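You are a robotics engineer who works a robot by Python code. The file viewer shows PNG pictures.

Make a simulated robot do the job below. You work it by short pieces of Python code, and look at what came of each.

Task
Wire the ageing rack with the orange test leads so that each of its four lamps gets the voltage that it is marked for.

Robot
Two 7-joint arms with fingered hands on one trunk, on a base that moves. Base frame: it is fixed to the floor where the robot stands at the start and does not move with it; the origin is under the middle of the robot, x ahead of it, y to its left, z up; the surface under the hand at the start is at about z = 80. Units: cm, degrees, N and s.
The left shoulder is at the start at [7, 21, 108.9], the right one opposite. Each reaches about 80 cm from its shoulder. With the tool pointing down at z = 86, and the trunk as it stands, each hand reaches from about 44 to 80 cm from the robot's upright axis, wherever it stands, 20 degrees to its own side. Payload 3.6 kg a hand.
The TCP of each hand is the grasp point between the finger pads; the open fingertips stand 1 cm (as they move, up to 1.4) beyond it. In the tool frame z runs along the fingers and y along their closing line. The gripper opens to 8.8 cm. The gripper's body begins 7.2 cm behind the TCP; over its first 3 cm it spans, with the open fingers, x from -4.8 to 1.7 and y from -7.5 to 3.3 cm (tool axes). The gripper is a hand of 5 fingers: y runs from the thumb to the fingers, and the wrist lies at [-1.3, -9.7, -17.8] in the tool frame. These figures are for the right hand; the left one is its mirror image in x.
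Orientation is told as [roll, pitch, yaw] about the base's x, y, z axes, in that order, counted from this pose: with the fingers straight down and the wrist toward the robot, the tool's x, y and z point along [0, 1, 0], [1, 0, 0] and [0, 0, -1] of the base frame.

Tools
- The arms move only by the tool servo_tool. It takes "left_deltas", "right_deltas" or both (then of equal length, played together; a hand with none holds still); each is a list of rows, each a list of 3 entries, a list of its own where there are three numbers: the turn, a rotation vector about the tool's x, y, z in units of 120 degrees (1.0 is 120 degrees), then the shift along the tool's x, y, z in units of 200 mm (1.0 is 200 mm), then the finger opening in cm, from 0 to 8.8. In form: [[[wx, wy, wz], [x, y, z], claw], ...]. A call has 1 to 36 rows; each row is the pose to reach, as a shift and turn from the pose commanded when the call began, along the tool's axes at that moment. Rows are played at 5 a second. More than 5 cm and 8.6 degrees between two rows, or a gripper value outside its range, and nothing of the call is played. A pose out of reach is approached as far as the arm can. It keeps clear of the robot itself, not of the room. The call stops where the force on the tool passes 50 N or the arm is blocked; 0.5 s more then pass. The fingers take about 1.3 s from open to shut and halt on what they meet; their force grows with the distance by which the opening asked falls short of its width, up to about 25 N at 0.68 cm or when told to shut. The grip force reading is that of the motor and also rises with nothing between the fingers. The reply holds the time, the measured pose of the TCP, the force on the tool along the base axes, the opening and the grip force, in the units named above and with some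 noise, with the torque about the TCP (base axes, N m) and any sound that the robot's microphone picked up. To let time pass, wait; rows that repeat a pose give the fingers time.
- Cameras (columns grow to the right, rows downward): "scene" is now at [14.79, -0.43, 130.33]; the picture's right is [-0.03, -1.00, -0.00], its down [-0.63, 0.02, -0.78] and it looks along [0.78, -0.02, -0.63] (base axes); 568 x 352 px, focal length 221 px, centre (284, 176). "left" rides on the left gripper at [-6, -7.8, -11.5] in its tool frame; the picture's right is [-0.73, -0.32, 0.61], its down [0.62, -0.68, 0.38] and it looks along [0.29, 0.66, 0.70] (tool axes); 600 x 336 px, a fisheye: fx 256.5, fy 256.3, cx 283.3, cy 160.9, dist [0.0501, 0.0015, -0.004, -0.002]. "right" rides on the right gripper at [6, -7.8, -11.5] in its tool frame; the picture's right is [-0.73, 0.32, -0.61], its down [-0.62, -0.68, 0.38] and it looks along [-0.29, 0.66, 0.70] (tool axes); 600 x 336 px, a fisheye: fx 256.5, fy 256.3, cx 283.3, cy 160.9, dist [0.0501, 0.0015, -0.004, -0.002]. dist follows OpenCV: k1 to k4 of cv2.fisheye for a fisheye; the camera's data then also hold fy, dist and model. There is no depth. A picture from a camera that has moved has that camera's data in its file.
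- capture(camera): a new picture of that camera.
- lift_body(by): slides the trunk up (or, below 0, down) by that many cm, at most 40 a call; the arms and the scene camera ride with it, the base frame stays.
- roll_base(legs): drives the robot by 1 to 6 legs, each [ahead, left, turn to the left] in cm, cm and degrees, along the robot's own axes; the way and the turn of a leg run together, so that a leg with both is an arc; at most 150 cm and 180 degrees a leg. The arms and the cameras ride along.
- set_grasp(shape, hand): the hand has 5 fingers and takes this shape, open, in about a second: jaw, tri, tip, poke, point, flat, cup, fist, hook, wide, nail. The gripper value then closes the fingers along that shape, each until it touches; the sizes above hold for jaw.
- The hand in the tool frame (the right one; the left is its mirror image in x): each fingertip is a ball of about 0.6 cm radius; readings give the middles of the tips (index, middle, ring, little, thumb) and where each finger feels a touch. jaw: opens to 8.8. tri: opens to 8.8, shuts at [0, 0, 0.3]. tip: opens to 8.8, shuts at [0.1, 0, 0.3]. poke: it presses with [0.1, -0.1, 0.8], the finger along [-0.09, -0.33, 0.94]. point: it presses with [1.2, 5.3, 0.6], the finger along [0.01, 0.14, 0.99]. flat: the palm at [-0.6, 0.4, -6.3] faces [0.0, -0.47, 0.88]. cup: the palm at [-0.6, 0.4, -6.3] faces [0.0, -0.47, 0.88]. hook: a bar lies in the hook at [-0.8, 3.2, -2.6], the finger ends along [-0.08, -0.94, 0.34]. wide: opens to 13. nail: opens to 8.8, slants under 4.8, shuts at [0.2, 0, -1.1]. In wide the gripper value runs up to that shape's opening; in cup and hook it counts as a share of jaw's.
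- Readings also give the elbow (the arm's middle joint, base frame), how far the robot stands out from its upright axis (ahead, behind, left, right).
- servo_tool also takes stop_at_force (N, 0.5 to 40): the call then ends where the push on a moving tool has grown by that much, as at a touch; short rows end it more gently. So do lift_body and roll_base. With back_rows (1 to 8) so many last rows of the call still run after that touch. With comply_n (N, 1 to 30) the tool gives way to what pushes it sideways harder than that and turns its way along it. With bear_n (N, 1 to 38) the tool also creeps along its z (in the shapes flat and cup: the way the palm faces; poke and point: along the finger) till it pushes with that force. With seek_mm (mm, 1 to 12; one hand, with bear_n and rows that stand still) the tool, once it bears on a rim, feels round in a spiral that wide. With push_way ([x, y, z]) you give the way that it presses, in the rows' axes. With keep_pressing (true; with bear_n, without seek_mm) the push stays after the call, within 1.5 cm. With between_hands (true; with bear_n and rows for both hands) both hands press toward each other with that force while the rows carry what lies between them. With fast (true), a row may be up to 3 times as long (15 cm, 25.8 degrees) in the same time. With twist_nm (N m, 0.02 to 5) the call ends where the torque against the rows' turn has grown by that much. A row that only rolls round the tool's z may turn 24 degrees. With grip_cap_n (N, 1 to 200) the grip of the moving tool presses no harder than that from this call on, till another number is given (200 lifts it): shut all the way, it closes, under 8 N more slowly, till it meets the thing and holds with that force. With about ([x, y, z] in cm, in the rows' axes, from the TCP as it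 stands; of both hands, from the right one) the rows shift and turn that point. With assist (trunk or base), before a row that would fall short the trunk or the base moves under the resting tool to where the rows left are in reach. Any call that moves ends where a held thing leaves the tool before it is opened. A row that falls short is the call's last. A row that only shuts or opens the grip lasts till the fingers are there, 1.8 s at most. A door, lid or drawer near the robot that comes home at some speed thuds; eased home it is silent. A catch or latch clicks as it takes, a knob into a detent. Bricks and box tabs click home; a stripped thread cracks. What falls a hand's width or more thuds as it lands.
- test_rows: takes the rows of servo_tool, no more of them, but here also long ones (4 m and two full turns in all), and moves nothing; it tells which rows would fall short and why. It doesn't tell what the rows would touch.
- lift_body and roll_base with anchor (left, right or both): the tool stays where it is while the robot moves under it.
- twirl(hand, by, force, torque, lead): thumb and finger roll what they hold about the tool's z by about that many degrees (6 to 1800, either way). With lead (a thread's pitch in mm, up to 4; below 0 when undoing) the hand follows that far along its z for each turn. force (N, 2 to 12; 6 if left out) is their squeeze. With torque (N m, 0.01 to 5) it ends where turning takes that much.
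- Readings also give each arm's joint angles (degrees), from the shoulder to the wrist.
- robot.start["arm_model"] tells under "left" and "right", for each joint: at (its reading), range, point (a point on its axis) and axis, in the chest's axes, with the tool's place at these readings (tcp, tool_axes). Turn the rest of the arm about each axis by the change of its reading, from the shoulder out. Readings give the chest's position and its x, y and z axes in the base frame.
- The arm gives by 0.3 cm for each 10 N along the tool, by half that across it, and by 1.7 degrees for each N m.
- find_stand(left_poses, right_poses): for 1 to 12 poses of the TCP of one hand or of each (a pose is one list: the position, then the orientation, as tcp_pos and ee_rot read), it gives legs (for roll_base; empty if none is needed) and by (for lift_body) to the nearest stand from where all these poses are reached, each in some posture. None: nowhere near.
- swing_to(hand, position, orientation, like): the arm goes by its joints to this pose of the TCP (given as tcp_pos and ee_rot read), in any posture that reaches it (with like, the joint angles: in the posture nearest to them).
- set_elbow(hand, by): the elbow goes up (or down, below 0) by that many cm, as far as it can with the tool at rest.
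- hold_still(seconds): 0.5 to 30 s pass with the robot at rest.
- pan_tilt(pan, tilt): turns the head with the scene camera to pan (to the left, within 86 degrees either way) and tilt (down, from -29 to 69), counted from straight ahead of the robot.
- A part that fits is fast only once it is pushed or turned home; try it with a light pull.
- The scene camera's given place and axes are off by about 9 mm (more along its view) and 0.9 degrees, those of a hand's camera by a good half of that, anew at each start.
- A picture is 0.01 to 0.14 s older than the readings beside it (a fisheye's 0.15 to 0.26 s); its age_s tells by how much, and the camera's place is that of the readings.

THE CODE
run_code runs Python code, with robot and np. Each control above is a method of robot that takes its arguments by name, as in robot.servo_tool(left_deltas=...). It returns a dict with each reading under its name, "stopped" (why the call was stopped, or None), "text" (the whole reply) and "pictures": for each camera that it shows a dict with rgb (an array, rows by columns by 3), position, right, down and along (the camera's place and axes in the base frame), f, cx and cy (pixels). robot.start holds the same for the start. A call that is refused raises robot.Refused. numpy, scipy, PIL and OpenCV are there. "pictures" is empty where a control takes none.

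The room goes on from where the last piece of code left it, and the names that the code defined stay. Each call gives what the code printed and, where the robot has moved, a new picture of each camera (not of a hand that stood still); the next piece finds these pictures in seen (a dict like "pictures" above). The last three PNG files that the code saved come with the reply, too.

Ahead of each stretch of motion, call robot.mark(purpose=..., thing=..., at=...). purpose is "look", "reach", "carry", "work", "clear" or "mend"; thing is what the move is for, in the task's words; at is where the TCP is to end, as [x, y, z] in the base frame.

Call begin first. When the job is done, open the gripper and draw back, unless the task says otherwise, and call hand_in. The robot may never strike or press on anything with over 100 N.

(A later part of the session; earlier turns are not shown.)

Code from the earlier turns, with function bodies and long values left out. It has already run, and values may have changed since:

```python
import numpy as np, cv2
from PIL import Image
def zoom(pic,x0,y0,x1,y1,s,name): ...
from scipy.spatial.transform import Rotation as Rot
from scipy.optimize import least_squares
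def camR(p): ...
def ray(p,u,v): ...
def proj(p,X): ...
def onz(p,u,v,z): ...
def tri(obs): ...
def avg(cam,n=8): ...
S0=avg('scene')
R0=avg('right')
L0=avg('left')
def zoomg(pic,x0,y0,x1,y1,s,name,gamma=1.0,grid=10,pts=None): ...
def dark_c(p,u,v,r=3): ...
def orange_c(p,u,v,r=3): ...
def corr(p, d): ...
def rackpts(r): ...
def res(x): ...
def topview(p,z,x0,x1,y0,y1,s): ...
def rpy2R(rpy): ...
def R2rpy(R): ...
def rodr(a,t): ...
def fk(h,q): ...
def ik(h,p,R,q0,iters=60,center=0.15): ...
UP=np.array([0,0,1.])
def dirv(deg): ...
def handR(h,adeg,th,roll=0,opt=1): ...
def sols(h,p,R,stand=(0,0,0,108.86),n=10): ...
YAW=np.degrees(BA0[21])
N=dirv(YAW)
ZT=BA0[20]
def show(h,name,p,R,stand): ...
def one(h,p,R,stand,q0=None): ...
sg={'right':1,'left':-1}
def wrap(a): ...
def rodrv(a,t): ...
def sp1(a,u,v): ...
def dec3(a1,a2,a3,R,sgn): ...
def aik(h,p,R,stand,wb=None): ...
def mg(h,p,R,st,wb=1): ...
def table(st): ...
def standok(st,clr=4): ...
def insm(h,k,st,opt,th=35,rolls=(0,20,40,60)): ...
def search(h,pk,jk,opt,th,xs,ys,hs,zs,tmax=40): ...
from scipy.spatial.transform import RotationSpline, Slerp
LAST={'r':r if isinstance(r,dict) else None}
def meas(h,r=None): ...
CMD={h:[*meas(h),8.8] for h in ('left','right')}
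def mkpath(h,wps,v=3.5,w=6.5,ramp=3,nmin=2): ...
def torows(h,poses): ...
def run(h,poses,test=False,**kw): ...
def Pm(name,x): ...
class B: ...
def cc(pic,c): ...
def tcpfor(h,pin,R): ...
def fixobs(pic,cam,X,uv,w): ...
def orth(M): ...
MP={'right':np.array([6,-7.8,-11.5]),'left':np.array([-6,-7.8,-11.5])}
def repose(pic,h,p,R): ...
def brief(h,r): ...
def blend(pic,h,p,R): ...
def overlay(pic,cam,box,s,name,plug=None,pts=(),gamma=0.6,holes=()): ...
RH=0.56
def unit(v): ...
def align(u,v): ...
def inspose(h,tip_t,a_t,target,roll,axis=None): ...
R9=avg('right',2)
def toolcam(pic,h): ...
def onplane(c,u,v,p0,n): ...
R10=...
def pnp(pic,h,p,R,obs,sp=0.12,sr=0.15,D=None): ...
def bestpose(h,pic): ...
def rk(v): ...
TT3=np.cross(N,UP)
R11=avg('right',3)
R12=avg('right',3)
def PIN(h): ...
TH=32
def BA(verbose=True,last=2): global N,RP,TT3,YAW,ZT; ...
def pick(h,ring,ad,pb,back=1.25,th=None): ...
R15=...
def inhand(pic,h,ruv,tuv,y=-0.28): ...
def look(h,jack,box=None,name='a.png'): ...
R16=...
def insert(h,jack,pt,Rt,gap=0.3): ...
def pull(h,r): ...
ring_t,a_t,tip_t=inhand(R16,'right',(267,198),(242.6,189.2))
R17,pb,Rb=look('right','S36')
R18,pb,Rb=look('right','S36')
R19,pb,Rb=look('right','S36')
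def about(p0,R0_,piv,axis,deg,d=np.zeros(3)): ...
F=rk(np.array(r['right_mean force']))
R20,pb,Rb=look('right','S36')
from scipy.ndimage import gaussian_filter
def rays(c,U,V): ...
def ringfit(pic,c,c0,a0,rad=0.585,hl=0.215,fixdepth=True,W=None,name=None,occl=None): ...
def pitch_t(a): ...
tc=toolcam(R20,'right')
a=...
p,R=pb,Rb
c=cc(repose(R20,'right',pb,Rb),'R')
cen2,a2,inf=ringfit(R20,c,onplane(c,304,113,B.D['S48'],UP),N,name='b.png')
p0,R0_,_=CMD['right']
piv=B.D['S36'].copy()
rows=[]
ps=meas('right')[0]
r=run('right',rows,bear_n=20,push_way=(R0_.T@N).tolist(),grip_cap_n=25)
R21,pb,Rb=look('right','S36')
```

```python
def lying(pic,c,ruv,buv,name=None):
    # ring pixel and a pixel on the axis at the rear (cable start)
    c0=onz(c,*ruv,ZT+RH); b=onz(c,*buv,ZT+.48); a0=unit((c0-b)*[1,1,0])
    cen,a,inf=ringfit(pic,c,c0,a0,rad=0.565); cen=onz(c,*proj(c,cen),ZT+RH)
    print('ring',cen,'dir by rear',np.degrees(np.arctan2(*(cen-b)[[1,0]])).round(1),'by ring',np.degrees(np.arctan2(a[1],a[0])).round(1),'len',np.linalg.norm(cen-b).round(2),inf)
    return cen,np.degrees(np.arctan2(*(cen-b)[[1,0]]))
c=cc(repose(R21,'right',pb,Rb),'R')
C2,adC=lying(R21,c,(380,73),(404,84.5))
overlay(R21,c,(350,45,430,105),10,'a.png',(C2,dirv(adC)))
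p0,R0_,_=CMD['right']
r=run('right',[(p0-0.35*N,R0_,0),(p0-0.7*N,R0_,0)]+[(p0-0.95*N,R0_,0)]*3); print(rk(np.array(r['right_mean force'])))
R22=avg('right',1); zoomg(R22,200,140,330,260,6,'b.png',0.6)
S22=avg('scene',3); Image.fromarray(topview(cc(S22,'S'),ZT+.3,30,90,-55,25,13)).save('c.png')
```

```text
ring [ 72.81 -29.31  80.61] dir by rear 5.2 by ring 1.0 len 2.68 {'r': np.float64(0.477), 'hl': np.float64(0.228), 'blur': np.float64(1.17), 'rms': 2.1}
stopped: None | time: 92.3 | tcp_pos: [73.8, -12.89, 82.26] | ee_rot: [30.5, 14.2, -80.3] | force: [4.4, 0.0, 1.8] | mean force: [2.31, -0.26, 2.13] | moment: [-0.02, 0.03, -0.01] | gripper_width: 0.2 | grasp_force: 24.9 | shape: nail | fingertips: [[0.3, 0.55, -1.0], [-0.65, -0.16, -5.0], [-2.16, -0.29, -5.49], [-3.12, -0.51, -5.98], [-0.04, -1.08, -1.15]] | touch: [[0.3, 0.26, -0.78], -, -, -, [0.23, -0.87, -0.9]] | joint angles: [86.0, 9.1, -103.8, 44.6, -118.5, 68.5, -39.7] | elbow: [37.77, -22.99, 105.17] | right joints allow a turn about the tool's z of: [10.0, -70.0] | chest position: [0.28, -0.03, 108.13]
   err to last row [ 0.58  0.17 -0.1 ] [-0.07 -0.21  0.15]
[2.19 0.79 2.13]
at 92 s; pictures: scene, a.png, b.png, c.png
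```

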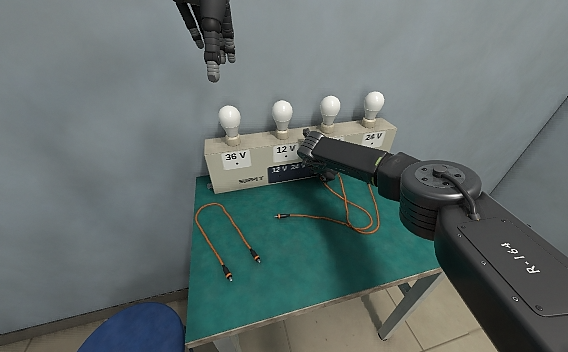

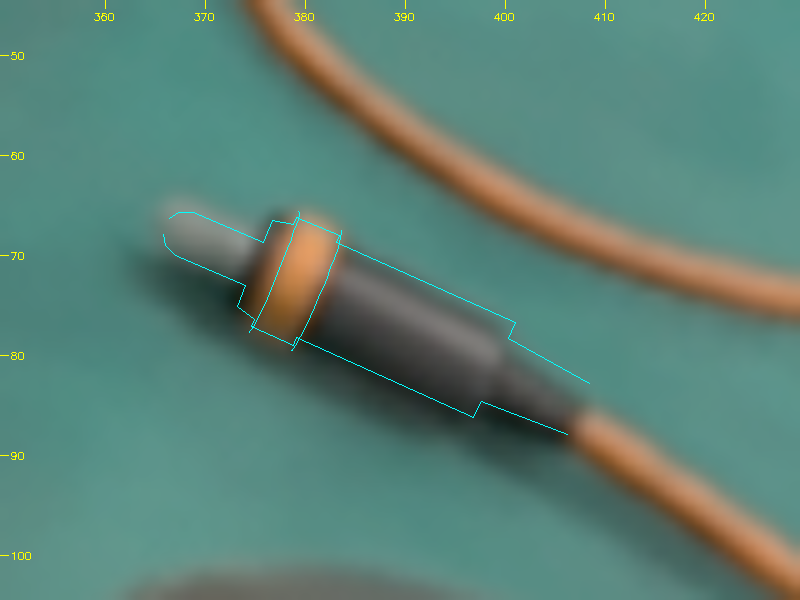

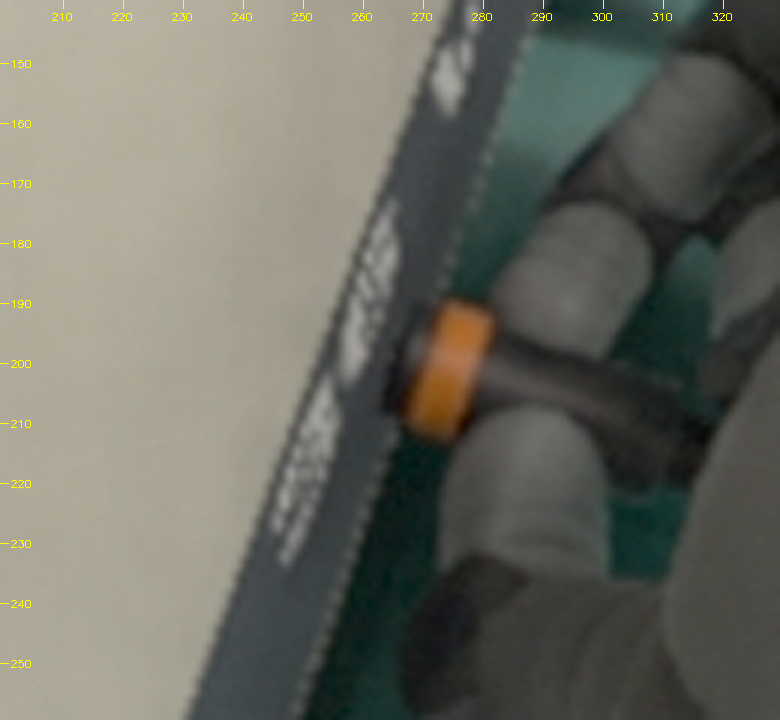

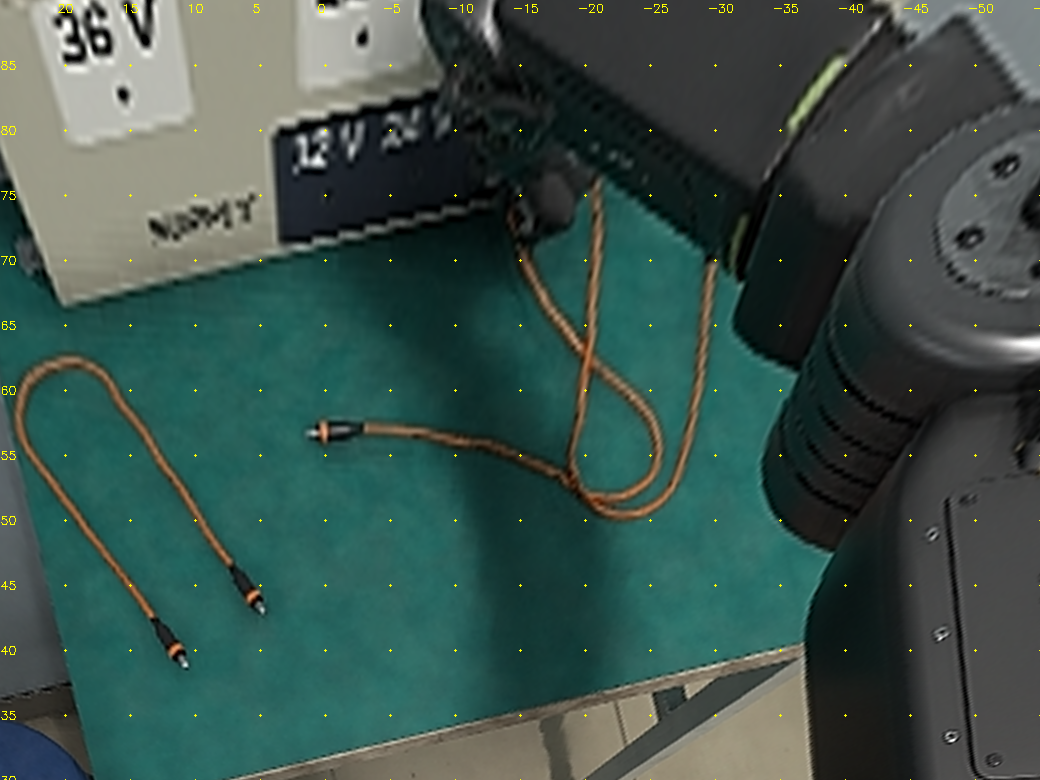

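```python
def release(h,what):
    p0,R0_,_=CMD[h]
    robot.mark(purpose='clear',thing=what,at=(p0-2*N+3*UP).round(1).tolist())
    run(h,[(p0+0.1*N,R0_,1.4),(p0+0.1*N,R0_,2.4),(p0+0.1*N,R0_,2.4)])
    CMD[h][:2]=meas(h)
release('right','plug in the 36 V supply jack')
p0,R0_,_=CMD['right']
Rg=handR('right',-1,TH); g=C2-1.25*dirv(-1); ph=tcpfor('right',g+[-0.3,0,2.6],Rg)
robot.mark(purpose='reach',thing='free plug of the orange test lead for 48 V',at=tcpfor('right',g,Rg).round(1).tolist())
pa=mkpath('right',[(p0-1.8*N+3.0*UP,handR('right',YAW-2,TH,12),2.4),(np.array([72,-22,86.3]),handR('right',6,TH,6),2.4),(ph+[0,0.3,1.3],Rg,2.4),(ph,Rg,2.4)],v=2.2,w=6)
t=run('right',pa,test=True)
if 'short' not in t['text']:
    r=run('right',pa+pa[-1:])
    R23=avg('right',3); pb,Rb=bestpose('right',R23); c=cc(repose(R23,'right',pb,Rb),'R')
    overlay(R23,c,(200,140,340,280),8,'b.png',(C2,dirv(-1)))
```

```text
stopped: None | time: 94.1 | tcp_pos: [73.8, -12.92, 82.09] | ee_rot: [30.4, 14.2, -80.3] | force: [0.6, 0.0, -0.4] | mean force: [-0.06, 0.08, 0.05] | moment: [0.04, -0.01, 0.0] | gripper_width: 2.46 | grasp_force: 0.0 | shape: nail | fingertips: [[0.17, 1.8, -1.02], [-0.76, -0.34, -4.03], [-2.18, -0.46, -4.68], [-2.99, -0.69, -5.23], [0.11, -1.71, -1.18]] | joint angles: [85.8, 8.8, -103.8, 44.1, -118.4, 68.4, -39.9] | elbow: [37.76, -22.94, 105.1] | right joints allow a turn about the tool's z of: [10.0, -70.0] | chest position: [0.42, 0.08, 108.01]
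   err to last row [ 0.49  0.12 -0.27] [-0.08 -0.11  0.18]
12 rows: every row is in reach
right fingertips at the last pose, as now bent (base frame): [[71.1, -31.2, 83.2], [68.8, -29.0, 85.3], [67.3, -28.8, 85.2], [66.2, -28.6, 85.2], [71.1, -27.6, 83.3]]
stopped: None | time: 97.0 | tcp_pos: [71.48, -29.42, 82.3] | ee_rot: [31.7, 0.0, -91.0] | force: [0.6, -0.3, 0.4] | moment: [-0.03, 0.01, -0.02] | gripper_width: 2.42 | grasp_force: 0.0 | shape: nail | fingertips: [[0.17, 1.8, -1.02], [-0.76, -0.34, -4.03], [-2.18, -0.46, -4.68], [-2.94, -0.7, -5.19], [0.12, -1.92, -1.13]] | joint angles: [91.8, 23.5, -119.5, 58.1, -123.0, 72.1, -28.7] | elbow: [36.53, -31.05, 107.61] | right joints allow a turn about the tool's z of: [40.0, -60.0] | chest position: [0.41, 0.03, 107.97]
   err to last row [-0.17 -0.03  0.16] [ 0.01  0.3  -0.  ]
at 97 s; pictures: scene, right, b.png
```

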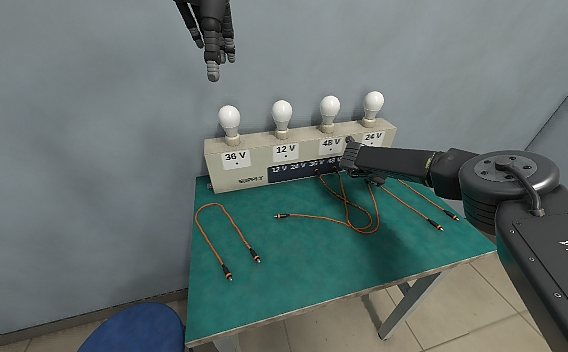

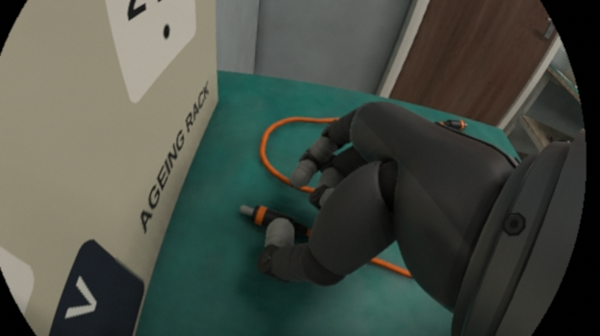

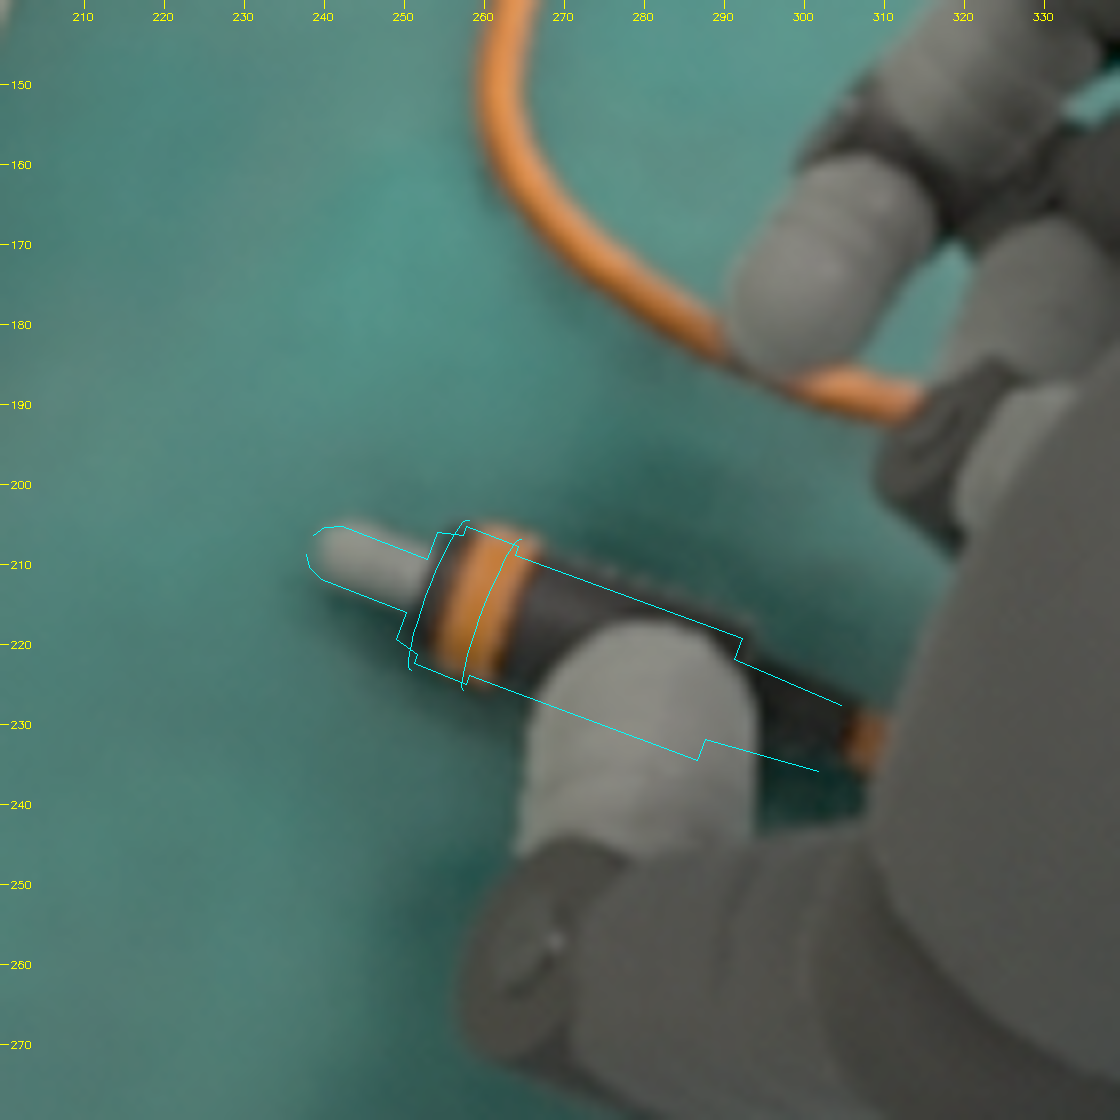

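```python
for nm,o in {'b48':[(cc(S0,'S'),329.2,109),(cc(L0,'L'),376.5,18.5)],'b12':[(cc(S0,'S'),281.3,114),(cc(L0,'L'),329.5,75)],'b24':[(cc(S0,'S'),372.5,103.5),(cc(R0,'R'),285.5,31.5)]}.items():
    X,e=tri(o); print(nm,rk(X-B.D['L'+nm[1:]]),X,e)
C2,adC=lying(R23,c,(260,215),(305.5,231.5))
TH=33
if abs(adC+1)<8:
    r=pick('right',C2,adC,pb,back=1.3)
    R24=avg('right',2); tc=toolcam(R24,'right')
    def inhand2(pic,h,guess=None,name='a.png'):
        tc=toolcam(pic,h); s=sg[h]; a0=unit([.85*s,0,.53]); c0=np.array([1.17*s,-.27,-.3]) if guess is None else guess
        u,v=orange_c(pic,*proj(tc,c0),8)
        nrm=unit([-0.53*s,0,0.85]); pl=np.array([1.17*s,-.27,-.31])
        cen,a,inf=ringfit(pic,tc,onplane(tc,u,v,pl,nrm),a0,rad=0.565)
        print('ring',cen,'pitch,yaw',pitch_t(a),inf,proj(tc,cen))
        return cen,a,tc
    cen,a,tc=inhand2(R24,'right'); overlay(R24,tc,(210,140,340,260),9,'a.png',(cen,a))
```

```text
b48 [ 4.35  0.03 12.48] [ 79.91 -15.94 102.79] [0.1, 0.1]
b12 [ 3.71 -0.22 12.9 ] [ 75.77  -1.28 103.21] [0.05, 0.05]
b24 [ 4.1  -0.11 12.68] [ 83.1  -30.44 102.99] [0.16, 0.16]
ring [ 72.63 -29.36  80.61] dir by rear 0.1 by ring 0.9 len 2.96 {'r': np.float64(0.536), 'hl': np.float64(0.215), 'blur': np.float64(1.29), 'rms': 1.9}
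stopped: None | time: 98.0 | tcp_pos: [71.72, -29.36, 80.12] | ee_rot: [32.8, -0.1, -90.0] | force: [-1.1, 0.4, -0.4] | moment: [0.0, 0.0, 0.04] | gripper_width: 2.37 | grasp_force: 0.0 | shape: nail | fingertips: [[0.17, 1.8, -1.02], [-0.76, -0.34, -4.03], [-2.18, -0.46, -4.68], [-2.94, -0.7, -5.19], [0.12, -1.92, -1.13]] | joint angles: [89.4, 23.0, -120.1, 56.8, -125.0, 69.3, -27.0] | elbow: [36.03, -30.57, 106.22] | right joints allow a turn about the tool's z of: [40.0, -50.0] | chest position: [0.42, 0.04, 107.97]
   err to last row [-0.17  0.06  0.09] [-0.1   0.2  -0.06]
stopped: None | time: 101.3 | tcp_pos: [71.68, -29.38, 79.67] | ee_rot: [32.8, -0.1, -90.0] | force: [0.6, 0.3, 2.5] | mean force: [0.02, 0.19, 1.46] | moment: [0.04, 0.01, 0.0] | gripper_width: 0.57 | grasp_force: 5.8 | shape: nail | fingertips: [[0.31, 0.68, -1.01], [-0.76, -0.35, -4.56], [-2.15, -0.41, -5.21], [-3.08, -0.56, -5.7], [0.23, -1.34, -1.22]] | touch: [[0.26, 0.4, -0.83], -, -, -, [0.16, -0.85, -0.95]] | joint angles: [88.7, 22.6, -120.2, 56.0, -125.2, 68.8, -26.8] | elbow: [36.18, -30.61, 105.76] | right joints allow a turn about the tool's z of: [30.0, -50.0] | chest position: [0.37, 0.05, 107.97]
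   err to last row [-0.21  0.04 -0.36] [-0.1   0.2  -0.06]
tips [array([ 71.39, -30.06,  80.69]), array([ 71.21, -28.04,  80.82])]
ring [ 1.33 -0.31 -0.15] pitch,yaw (np.float64(32.2), np.float64(-2.7)) {'r': np.float64(0.634), 'hl': np.float64(0.206), 'blur': np.float64(1.32), 'rms': 3.1} [262.9  197.55]
at 101 s; pictures: scene, right, a.png
```

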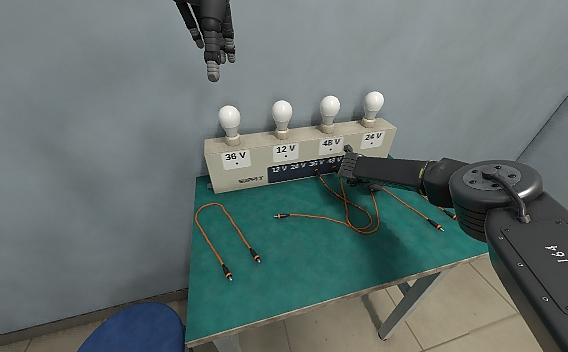

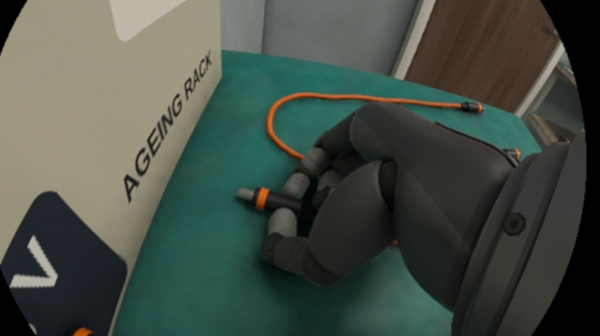

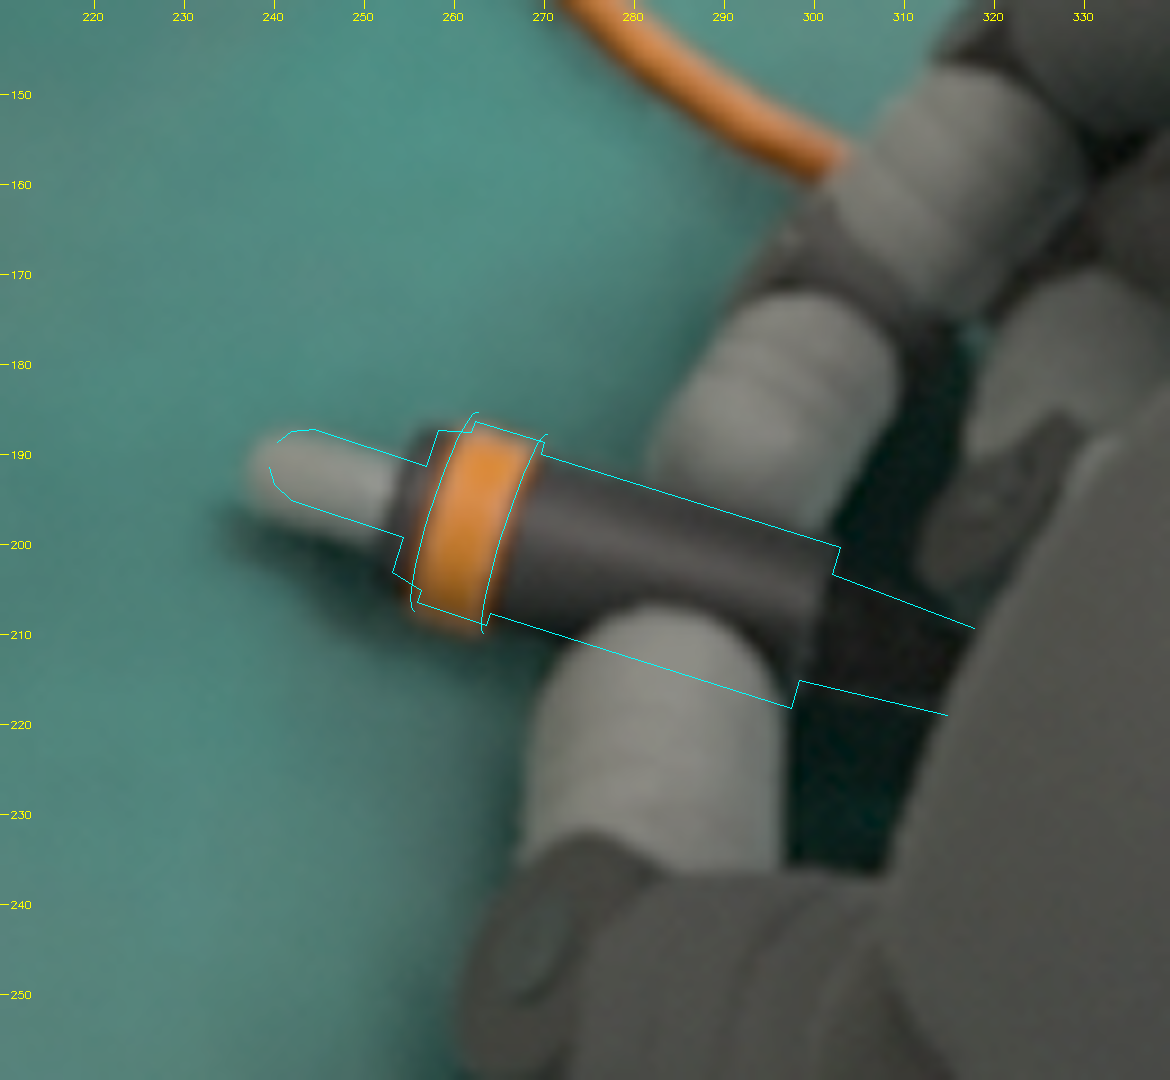

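```python
def inhand(pic,h,ruv,tuv,pitch):
    tc=toolcam(pic,h); s=sg[h]; pr=np.radians(pitch); nrm=np.array([-np.sin(pr)*s,0,np.cos(pr)]); pl=np.array([0.25*s,-.28,-.89])
    rg=onplane(tc,*ruv,pl,nrm); tp=onplane(tc,*tuv,pl,nrm); a=unit(tp-rg)
    print('ring',rg,'tip',tp,'a',a,pitch_t(a),'len',np.linalg.norm(tp-rg).round(2)); return rg,a,rg+1.42*a
ring_t,a_t,tip_t=inhand(R24,'right',(262.6,198.6),(237.2,191),31.8)
pI,RI=inspose('right',tip_t,a_t,B.D['L48']-0.7*N,16)
p0,Rg,_=CMD['right']
robot.mark(purpose='carry',thing='plug of the orange test lead to the 48 V lamp jack',at=pI.round(1).tolist())
pa=mkpath('right',[(p0+[0,0,1.6],Rg,0),(np.array([71.0,-24.5,87]),handR('right',7,TH,9),0),(pI-1.6*N,RI,0),(pI,RI,0)],v=1.8,w=5,ramp=3)
t=run('right',pa,test=True)
if 'short' not in t['text']:
    r=run('right',pa+pa[-1:],grip_cap_n=20)
    R25,pb,Rb=look('right','L48'); cen,a,tc=inhand2(R25,'right')
```

```text
ring [ 1.34 -0.42 -0.21] tip [ 2.57 -0.54  0.55] a [ 0.85 -0.08  0.53] (np.float64(31.8), np.float64(-4.6)) len 1.45
12 rows: every row is in reach
right fingertips at the last pose, as now bent (base frame): [[72.4, -18.7, 90.0], [69.7, -18.9, 92.8], [68.2, -19.0, 92.7], [67.1, -18.9, 92.6], [72.0, -16.9, 90.7]]
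stopped: None | time: 104.3 | tcp_pos: [72.39, -17.82, 89.18] | ee_rot: [30.7, 15.9, -81.4] | force: [0.4, 0.4, -0.3] | moment: [0.01, -0.01, -0.02] | gripper_width: 0.45 | grasp_force: 9.3 | shape: nail | fingertips: [[0.31, 0.6, -1.01], [-0.68, -0.19, -4.93], [-2.18, -0.34, -5.54], [-3.06, -0.47, -5.92], [0.22, -1.22, -1.09]] | touch: [[0.13, 0.26, -1.01], -, -, -, [0.16, -0.81, -1.05]] | joint angles: [98.9, 19.7, -112.9, 59.9, -107.4, 69.2, -37.6] | elbow: [36.32, -28.99, 111.39] | right joints allow a turn about the tool's z of: [30.0, -80.0] | chest position: [0.41, 0.05, 108.06]
   err to last row [-0.21 -0.08 -0.18] [ 0.11 -0.19 -0.03]
pred {'L48': [222.0, 185.8], 'L24': [292.1, 24.9], 'S36': [219.9, 267.1], 'S48': [245.6, 192.8]}
tip-hole [-0.9   0.01 -0.13]
ring [ 1.31 -0.36 -0.18] pitch,yaw (np.float64(30.3), np.float64(-4.1)) {'r': np.float64(0.642), 'hl': np.float64(0.209), 'blur': np.float64(1.32), 'rms': 5.5} [263.11 198.29]
at 104 s; pictures: scene, right, a.png
```

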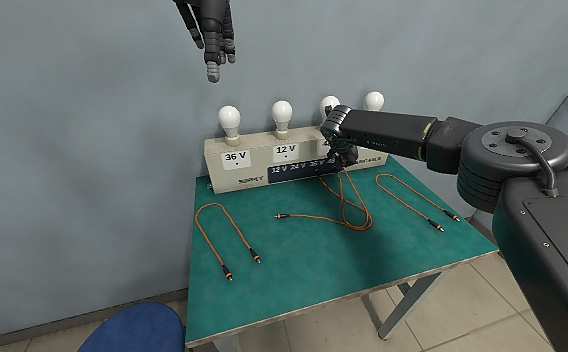

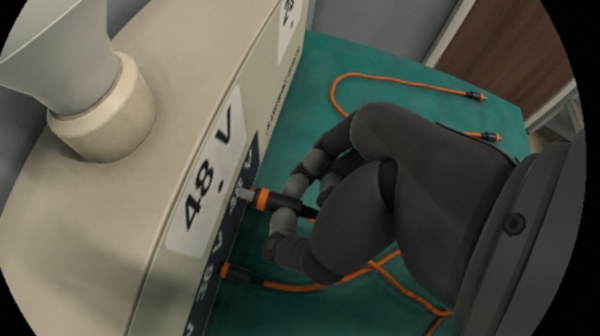

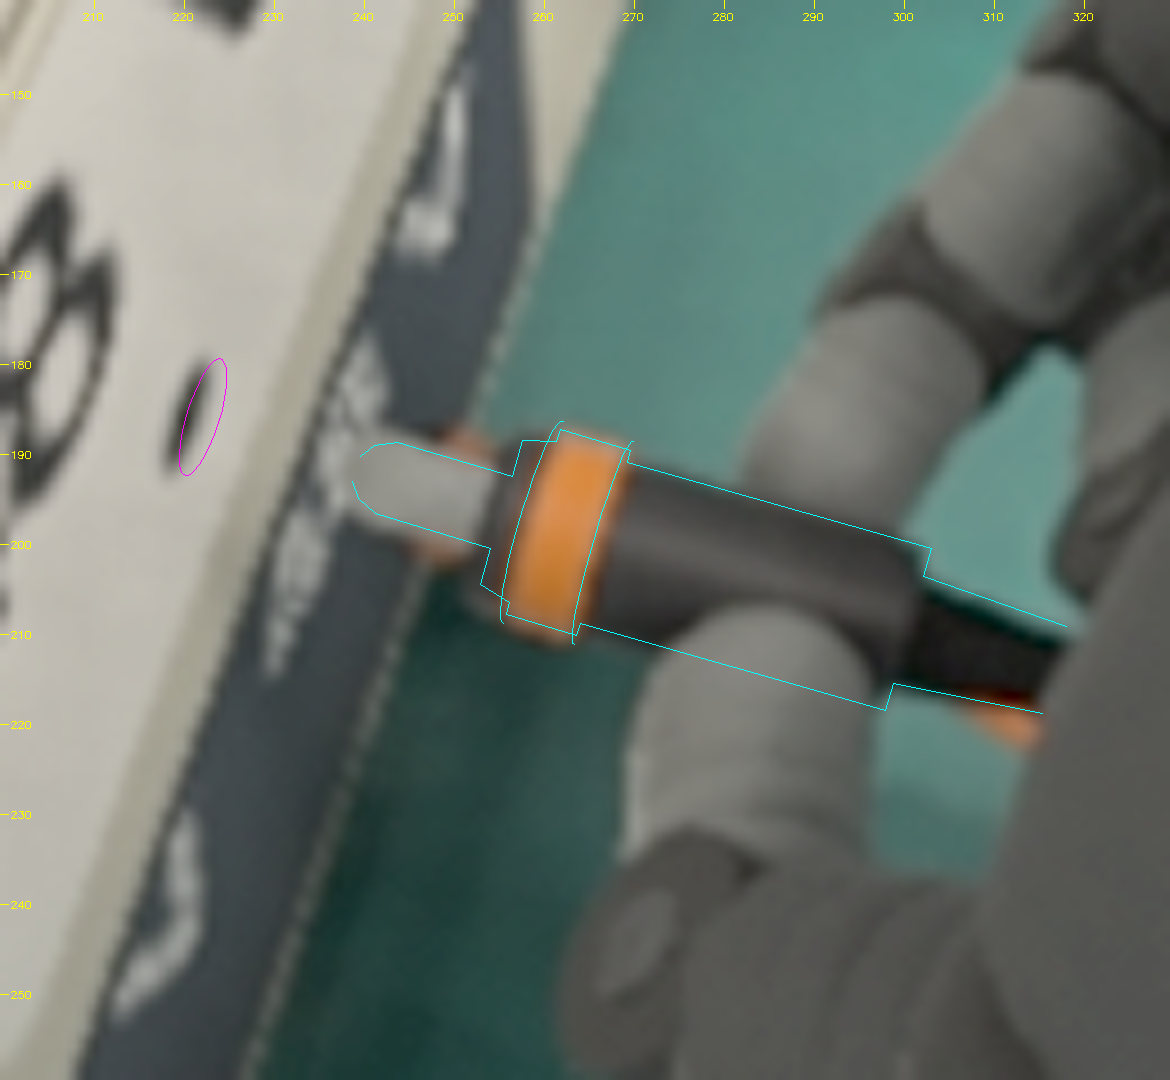

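```python
def enter(h,jack,pt,Rt,depth=0.35):
    e=rk(pt+Rt@tip_t-B.D[jack]); print('tip-hole',e,'axis',rk(Rt@a_t))
    if np.hypot(e[1],e[2])>0.9: print('too far off'); return None
    p0,R0_,_=CMD[h]; dR=align(Rt@a_t,N); R1_=dR@R0_
    d=-e[1]*TT3-e[2]*UP+(R0_-R1_)@tip_t
    robot.mark(purpose='work',thing='plug into the %s V %s jack'%(jack[1:],'supply' if jack[0]=='S' else 'lamp'),at=(p0+d+(1.1-e[0])*N).round(1).tolist())
    Rm=Slerp([0,1],Rot.from_matrix([R0_,R1_]))(0.6).as_matrix()
    rows=[(p0+d*.6+(-0.4-e[0])*.6*N,Rm,0)]+[(p0+d+(x-e[0])*N,R1_,0) for x in (-0.4,-0.2,0,0.2,depth,depth,depth)]
    r=run(h,rows,grip_cap_n=25)
    F=rk(np.array(r[h+'_mean force'])); print('force',F); return F
def push(h,n=12,f=20):
    p0,R0_,_=CMD[h]; ps=meas(h)[0]
    r=run(h,[(p0,R0_,0)]*n,bear_n=f,push_way=(R0_.T@N).tolist())
    print('went',rk(meas(h)[0]-ps),'force',rk(np.array(r[h+'_force']))); return r
def pull(h,r):
    F=-rk(np.array(r[h+'_force']))[0]; b=float(np.clip(0.043*F+0.12,0.2,1.0))
    p0,R0_,_=CMD[h]
    r=run(h,[(p0-0.35*b*N,R0_,0),(p0-0.7*b*N,R0_,0)]+[(p0-b*N,R0_,0)]*3); F=rk(np.array(r[h+'_mean force'])); print('pull',b,F); return F
ring_t,a_t,tip_t=inhand(R25,'right',(262.8,199.2),(237.3,192),30.6)
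obs={'L48':(*dark_c(R25,220.3,185.8,8),0.4),'L24':(*dark_c(R25,291,24,3),1.5)}; print(obs)
pt,Rt=pnp(R25,'right',pb,Rb,obs)
F=enter('right','L48',pt,Rt)
if F is not None and F[0]>-2.5 and np.hypot(F[1],F[2])<2.5:
    r=push('right')
    if 'snap' in r['text']: pull('right',r)
R26,pb,Rb=look('right','L48')
```

```text
ring [ 1.33 -0.46 -0.25] tip [ 2.56 -0.63  0.48] a [ 0.86 -0.11  0.51] (np.float64(30.6), np.float64(-6.4)) len 1.43
{'L48': (np.float64(220.21296258489514), np.float64(185.81406775277992), 0.4), 'L24': (np.float64(291.50940657298804), np.float64(23.81651376146789), 1.5)}
pnp dp [-0.07 -0.06 -0.05] dr [0.02 0.01 0.  ] res [ 0.18 -0.06 -0.27  0.44]
tip-hole [-1.   -0.02 -0.1 ] axis [ 1.   -0.03  0.03]
stopped: None | time: 106.2 | tcp_pos: [73.58, -17.27, 89.43] | ee_rot: [28.9, 15.7, -83.2] | force: [-5.0, 0.4, 0.4] | mean force: [-4.74, 0.42, 0.08] | moment: [-0.01, -0.05, 0.04] | gripper_width: 0.35 | grasp_force: 25.3 | shape: nail | fingertips: [[0.31, 0.6, -1.01], [-0.68, -0.19, -4.93], [-2.18, -0.34, -5.54], [-3.06, -0.47, -5.92], [0.15, -1.15, -1.23]] | touch: [[0.32, 0.38, -0.85], -, -, -, [0.21, -0.76, -0.77]] | joint angles: [97.3, 14.6, -111.8, 49.6, -104.8, 70.7, -42.9] | elbow: [37.25, -26.36, 111.01] | right joints allow a turn about the tool's z of: [20.0, -160.0] | chest position: [0.24, -0.08, 108.14]
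   err to last row [-0.29  0.12 -0.11] [ 0.08 -0.18  0.11]
force [-4.51 -1.51  0.08]
pred {'L48': [246.3, 192.9], 'L24': [303.6, 28.6], 'S36': [235.8, 271.6], 'S48': [258.6, 196.5]}
tip-hole [ 0.45 -0.12  0.11]
at 106 s; pictures: scene, right, a.png
```

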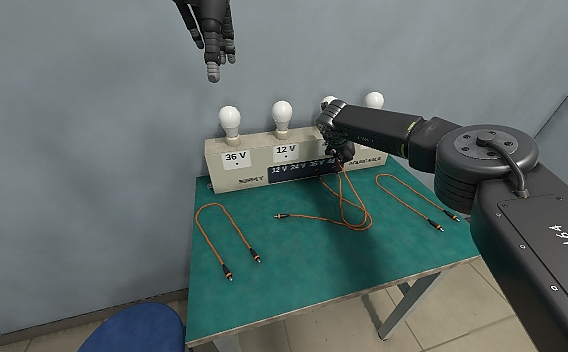

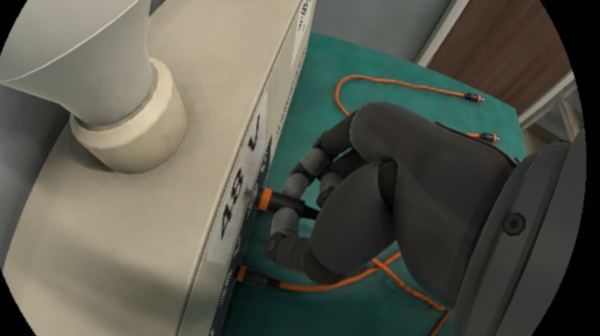

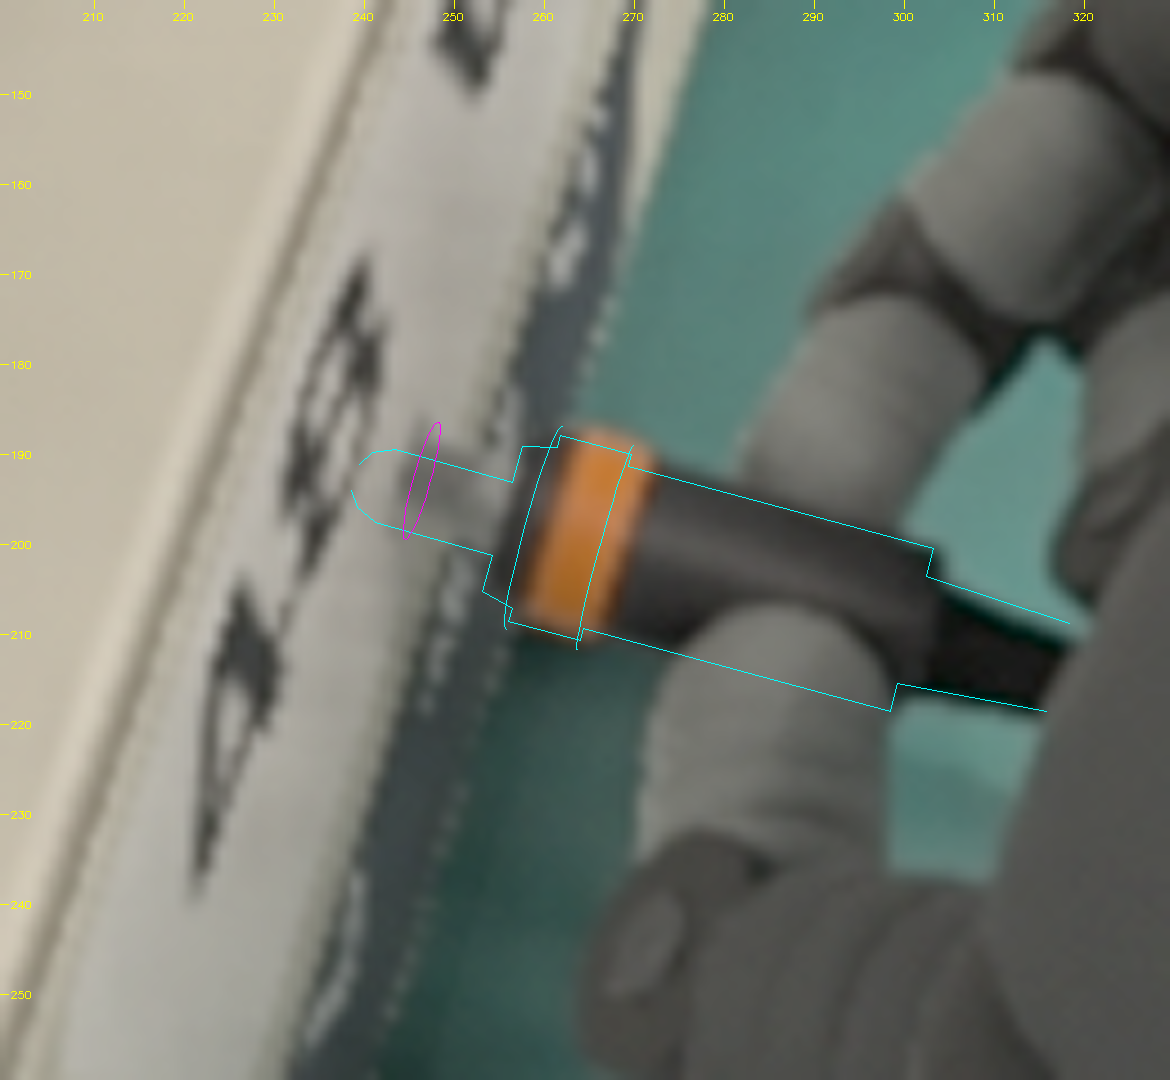

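```python
def push(h,n=12,f=20,d=np.zeros(3)):
    p0,R0_,_=CMD[h]; ps=meas(h)[0]
    r=run(h,[(p0+d,R0_,0)]*n,bear_n=f,push_way=(R0_.T@N).tolist())
    print('went',rk(meas(h)[0]-ps),'force',rk(np.array(r[h+'_force']))); return r
r=push('right',d=-0.1*TT3)
if 'snap' in r['text']: pull('right',r)
R27,pb,Rb=look('right','L48')
```

```text
stopped: None | time: 108.8 | tcp_pos: [74.59, -17.07, 89.54] | ee_rot: [28.9, 15.7, -83.2] | force: [-16.3, -1.9, 0.6] | mean force: [-10.92, -1.34, 0.52] | moment: [0.0, -0.13, 0.05] | gripper_width: 0.31 | grasp_force: 24.8 | shape: nail | fingertips: [[0.31, 0.6, -1.01], [-0.68, -0.19, -4.93], [-2.18, -0.34, -5.54], [-3.06, -0.47, -5.92], [-0.02, -1.07, -1.26]] | touch: [[0.14, 0.4, -0.94], -, -, -, [0.19, -0.83, -0.79]] | joint angles: [95.8, 11.3, -111.1, 42.4, -103.8, 70.0, -46.5] | elbow: [37.45, -24.38, 110.16] | right joints allow a turn about the tool's z of: [10.0, -150.0] | chest position: [-0.0, -0.09, 108.03] | heard: snap
   err to last row [0.74 0.23 0.  ] [ 0.08 -0.18  0.11]
went [1.03 0.04 0.11] force [-16.3   -1.92   0.6 ]
stopped: None | time: 109.9 | tcp_pos: [74.21, -17.0, 89.42] | ee_rot: [28.9, 15.7, -83.1] | force: [-1.5, -0.8, 0.8] | mean force: [-2.8, -0.61, 0.76] | moment: [-0.01, -0.03, 0.07] | gripper_width: 0.3 | grasp_force: 24.9 | shape: nail | fingertips: [[0.31, 0.6, -1.01], [-0.68, -0.19, -4.93], [-2.18, -0.34, -5.54], [-3.06, -0.47, -5.92], [0.36, -1.19, -1.23]] | touch: [[0.23, 0.34, -0.92], -, -, -, [0.57, -0.8, -0.87]] | joint angles: [96.6, 13.1, -111.5, 46.5, -104.5, 70.3, -44.4] | elbow: [37.27, -25.51, 110.55] | right joints allow a turn about the tool's z of: [10.0, -160.0] | chest position: [0.3, 0.11, 108.13]
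   err to last row [ 0.42  0.26 -0.12] [0.  0.  0.1]
pull 0.8207799077398487 [-2.87 -0.05  0.76]
pred {'L48': [253.4, 192.0], 'L24': [308.3, 28.6], 'S36': [240.7, 271.1], 'S48': [263.3, 196.0]}
tip-hole [ 0.81 -0.28  0.09]
at 110 s; pictures: scene, right, a.png
```

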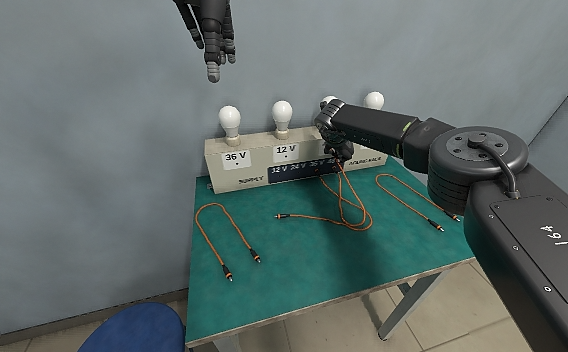

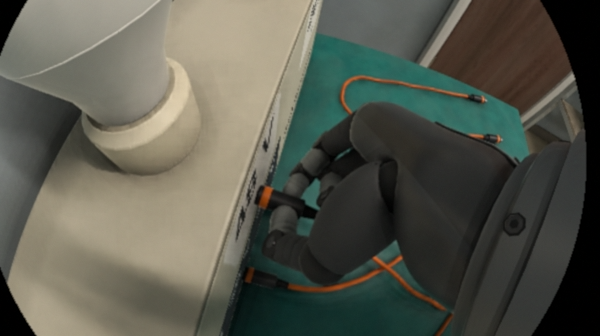

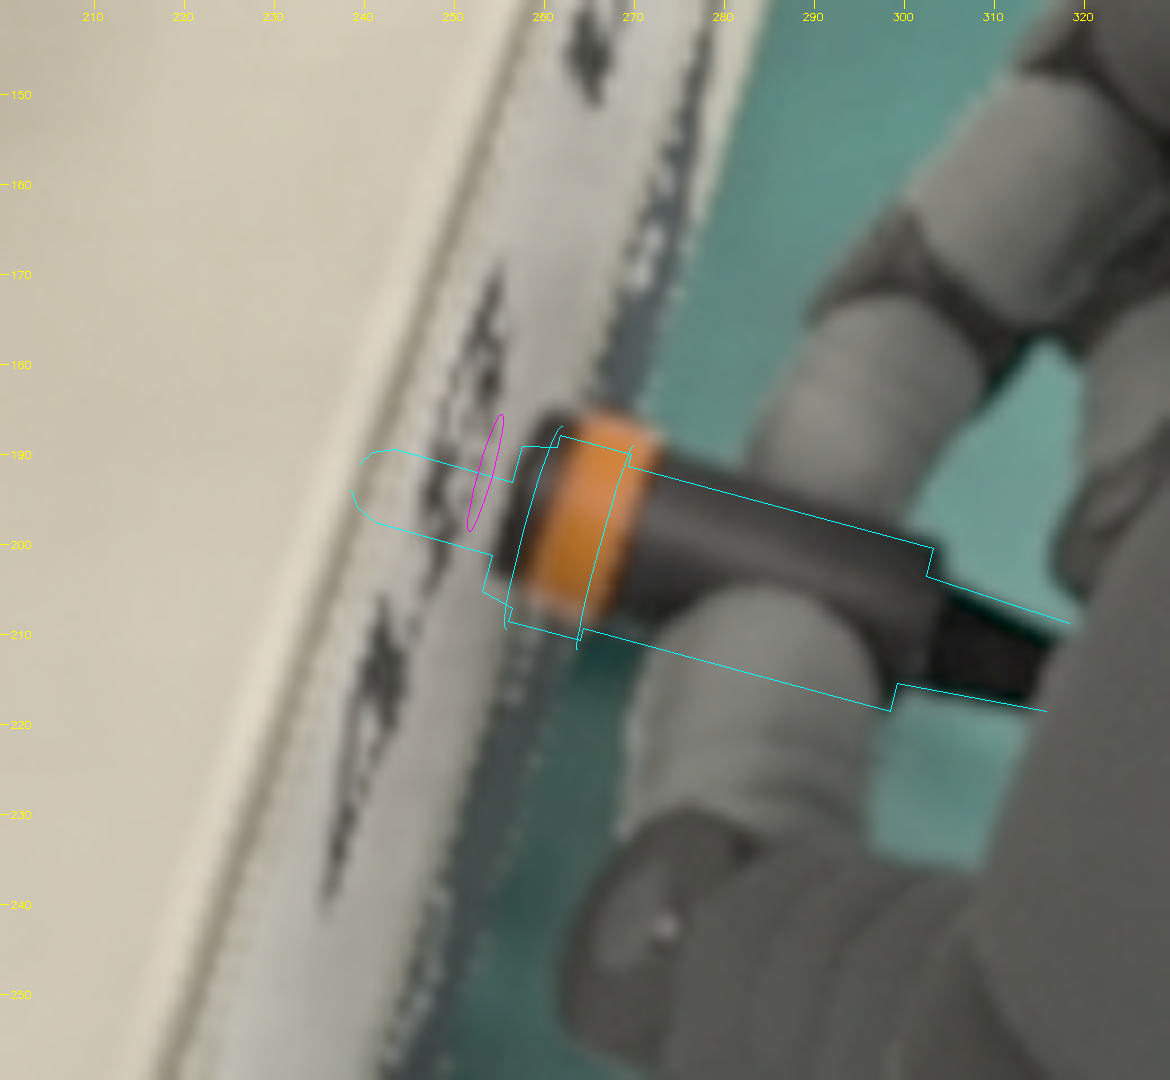

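```python
cp=LAST['r']['chest position']; stc=(cp[0],cp[1],0.1,cp[2])
for th in (30,34):
  for yw in (YAW,YAW-4):
    print(th,round(yw),[(ro,round(mg('right',B.D['L36']-0.7*N-0.9*UP,handR('right',yw,th,ro),stc))) for ro in (10,20,30,40,50,60)])
p0,R0_,_=CMD['right']
r=run('right',[(p0-0.12*N,R0_,0)]+[(p0-0.24*N,R0_,0)]*3); F=rk(np.array(r['right_mean force'])); print(F)
if F[0]>0.3:
    release('right','plug in the 48 V lamp jack')
    p0,R0_,_=CMD['right']
    B2=B.D['B2'].copy(); Rg=handR('right',91,TH); g=B2-1.3*dirv(91); ph=tcpfor('right',g+[0,0,2.6],Rg)
    robot.mark(purpose='reach',thing='free plug of the orange test lead for 36 V',at=tcpfor('right',g,Rg).round(1).tolist())
    pa=mkpath('right',[(p0-2.0*N+3.0*UP,handR('right',YAW,TH,14),2.4),(np.array([64,-8,91.5]),handR('right',50,TH,6),2.4),(ph+[0.3,-0.2,1.8],handR('right',87,TH),2.4),(ph,Rg,2.4)],v=2.5,w=6.5)
    t=run('right',pa,test=True)
    if 'short' not in t['text']:
        r=run('right',pa+pa[-1:])
        R28=avg('right',3); pb,Rb=bestpose('right',R28); c=cc(repose(R28,'right',pb,Rb),'R')
        overlay(R28,c,(200,140,340,280),8,'b.png',(B2,dirv(91)))
        S28=avg('scene',3); zoomg(S28,200,80,420,250,6,'c.png',0.8)
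```

```text
30 13 [(10, -99), (20, -99), (30, -3), (40, 10), (50, 16), (60, 21)]
30 9 [(10, -99), (20, -99), (30, -99), (40, 9), (50, 16), (60, 21)]
34 13 [(10, -99), (20, -99), (30, 6), (40, 13), (50, 18), (60, 23)]
34 9 [(10, -99), (20, -99), (30, 3), (40, 12), (50, 18), (60, 23)]
stopped: None | time: 110.8 | tcp_pos: [74.07, -17.06, 89.25] | ee_rot: [28.8, 15.7, -83.0] | force: [2.9, 2.2, -0.1] | mean force: [2.33, 1.93, 0.27] | moment: [-0.04, 0.0, 0.05] | gripper_width: 0.26 | grasp_force: 25.3 | shape: nail | fingertips: [[0.31, 0.6, -1.01], [-0.68, -0.19, -4.93], [-2.18, -0.34, -5.54], [-3.06, -0.47, -5.92], [0.48, -1.21, -1.09]] | touch: [[0.31, 0.32, -0.83], -, -, -, [0.57, -0.73, -0.97]] | joint angles: [96.9, 13.6, -111.6, 47.7, -104.6, 70.5, -43.9] | elbow: [37.22, -25.57, 110.87] | right joints allow a turn about the tool's z of: [10.0, -160.0] | chest position: [0.45, -0.03, 108.18]
   err to last row [ 0.51  0.26 -0.29] [-0.01  0.1   0.23]
[ 2.71 -1.34  0.27]
stopped: None | time: 112.6 | tcp_pos: [74.15, -17.19, 89.4] | ee_rot: [28.9, 15.7, -83.3] | force: [-0.5, 0.2, -0.7] | mean force: [0.27, 0.07, 0.01] | moment: [0.03, 0.03, 0.01] | gripper_width: 2.43 | grasp_force: 0.0 | shape: nail | fingertips: [[0.2, 1.85, -0.97], [-0.74, -0.33, -4.05], [-2.08, -0.62, -4.72], [-3.06, -0.64, -5.38], [0.18, -1.82, -1.21]] | joint angles: [96.8, 13.6, -111.5, 47.4, -104.5, 70.5, -43.9] | elbow: [37.2, -25.4, 110.6] | right joints allow a turn about the tool's z of: [10.0, -160.0] | chest position: [0.4, -0.11, 108.1]
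   err to last row [ 0.49  0.1  -0.14] [-0.  -0.  -0.1]
16 rows: every row is in reach
right fingertips at the last pose, as now bent (base frame): [[58.4, -1.0, 83.1], [56.3, -3.5, 85.0], [56.1, -5.0, 84.9], [56.1, -6.2, 85.0], [54.8, -1.2, 83.2]]
stopped: None | time: 116.5 | tcp_pos: [56.49, -0.65, 82.07] | ee_rot: [32.9, 0.1, 1.0] | force: [-0.9, 0.0, 0.0] | moment: [0.03, 0.02, -0.01] | gripper_width: 2.38 | grasp_force: 0.0 | shape: nail | fingertips: [[0.2, 1.85, -0.97], [-0.74, -0.33, -4.05], [-2.05, -0.58, -4.53], [-3.06, -0.71, -5.19], [0.18, -1.82, -1.21]] | joint angles: [96.1, 31.0, -119.7, 101.1, -141.4, 29.9, -62.8] | elbow: [34.3, -34.72, 109.8] | right joints allow a turn about the tool's z of: [120.0, -120.0] | chest position: [0.3, -0.07, 108.23]
   err to last row [-0.2   0.   -0.07] [-0.1  0.1  0. ]
at 116 s; pictures: scene, right, b.png, c.png
```

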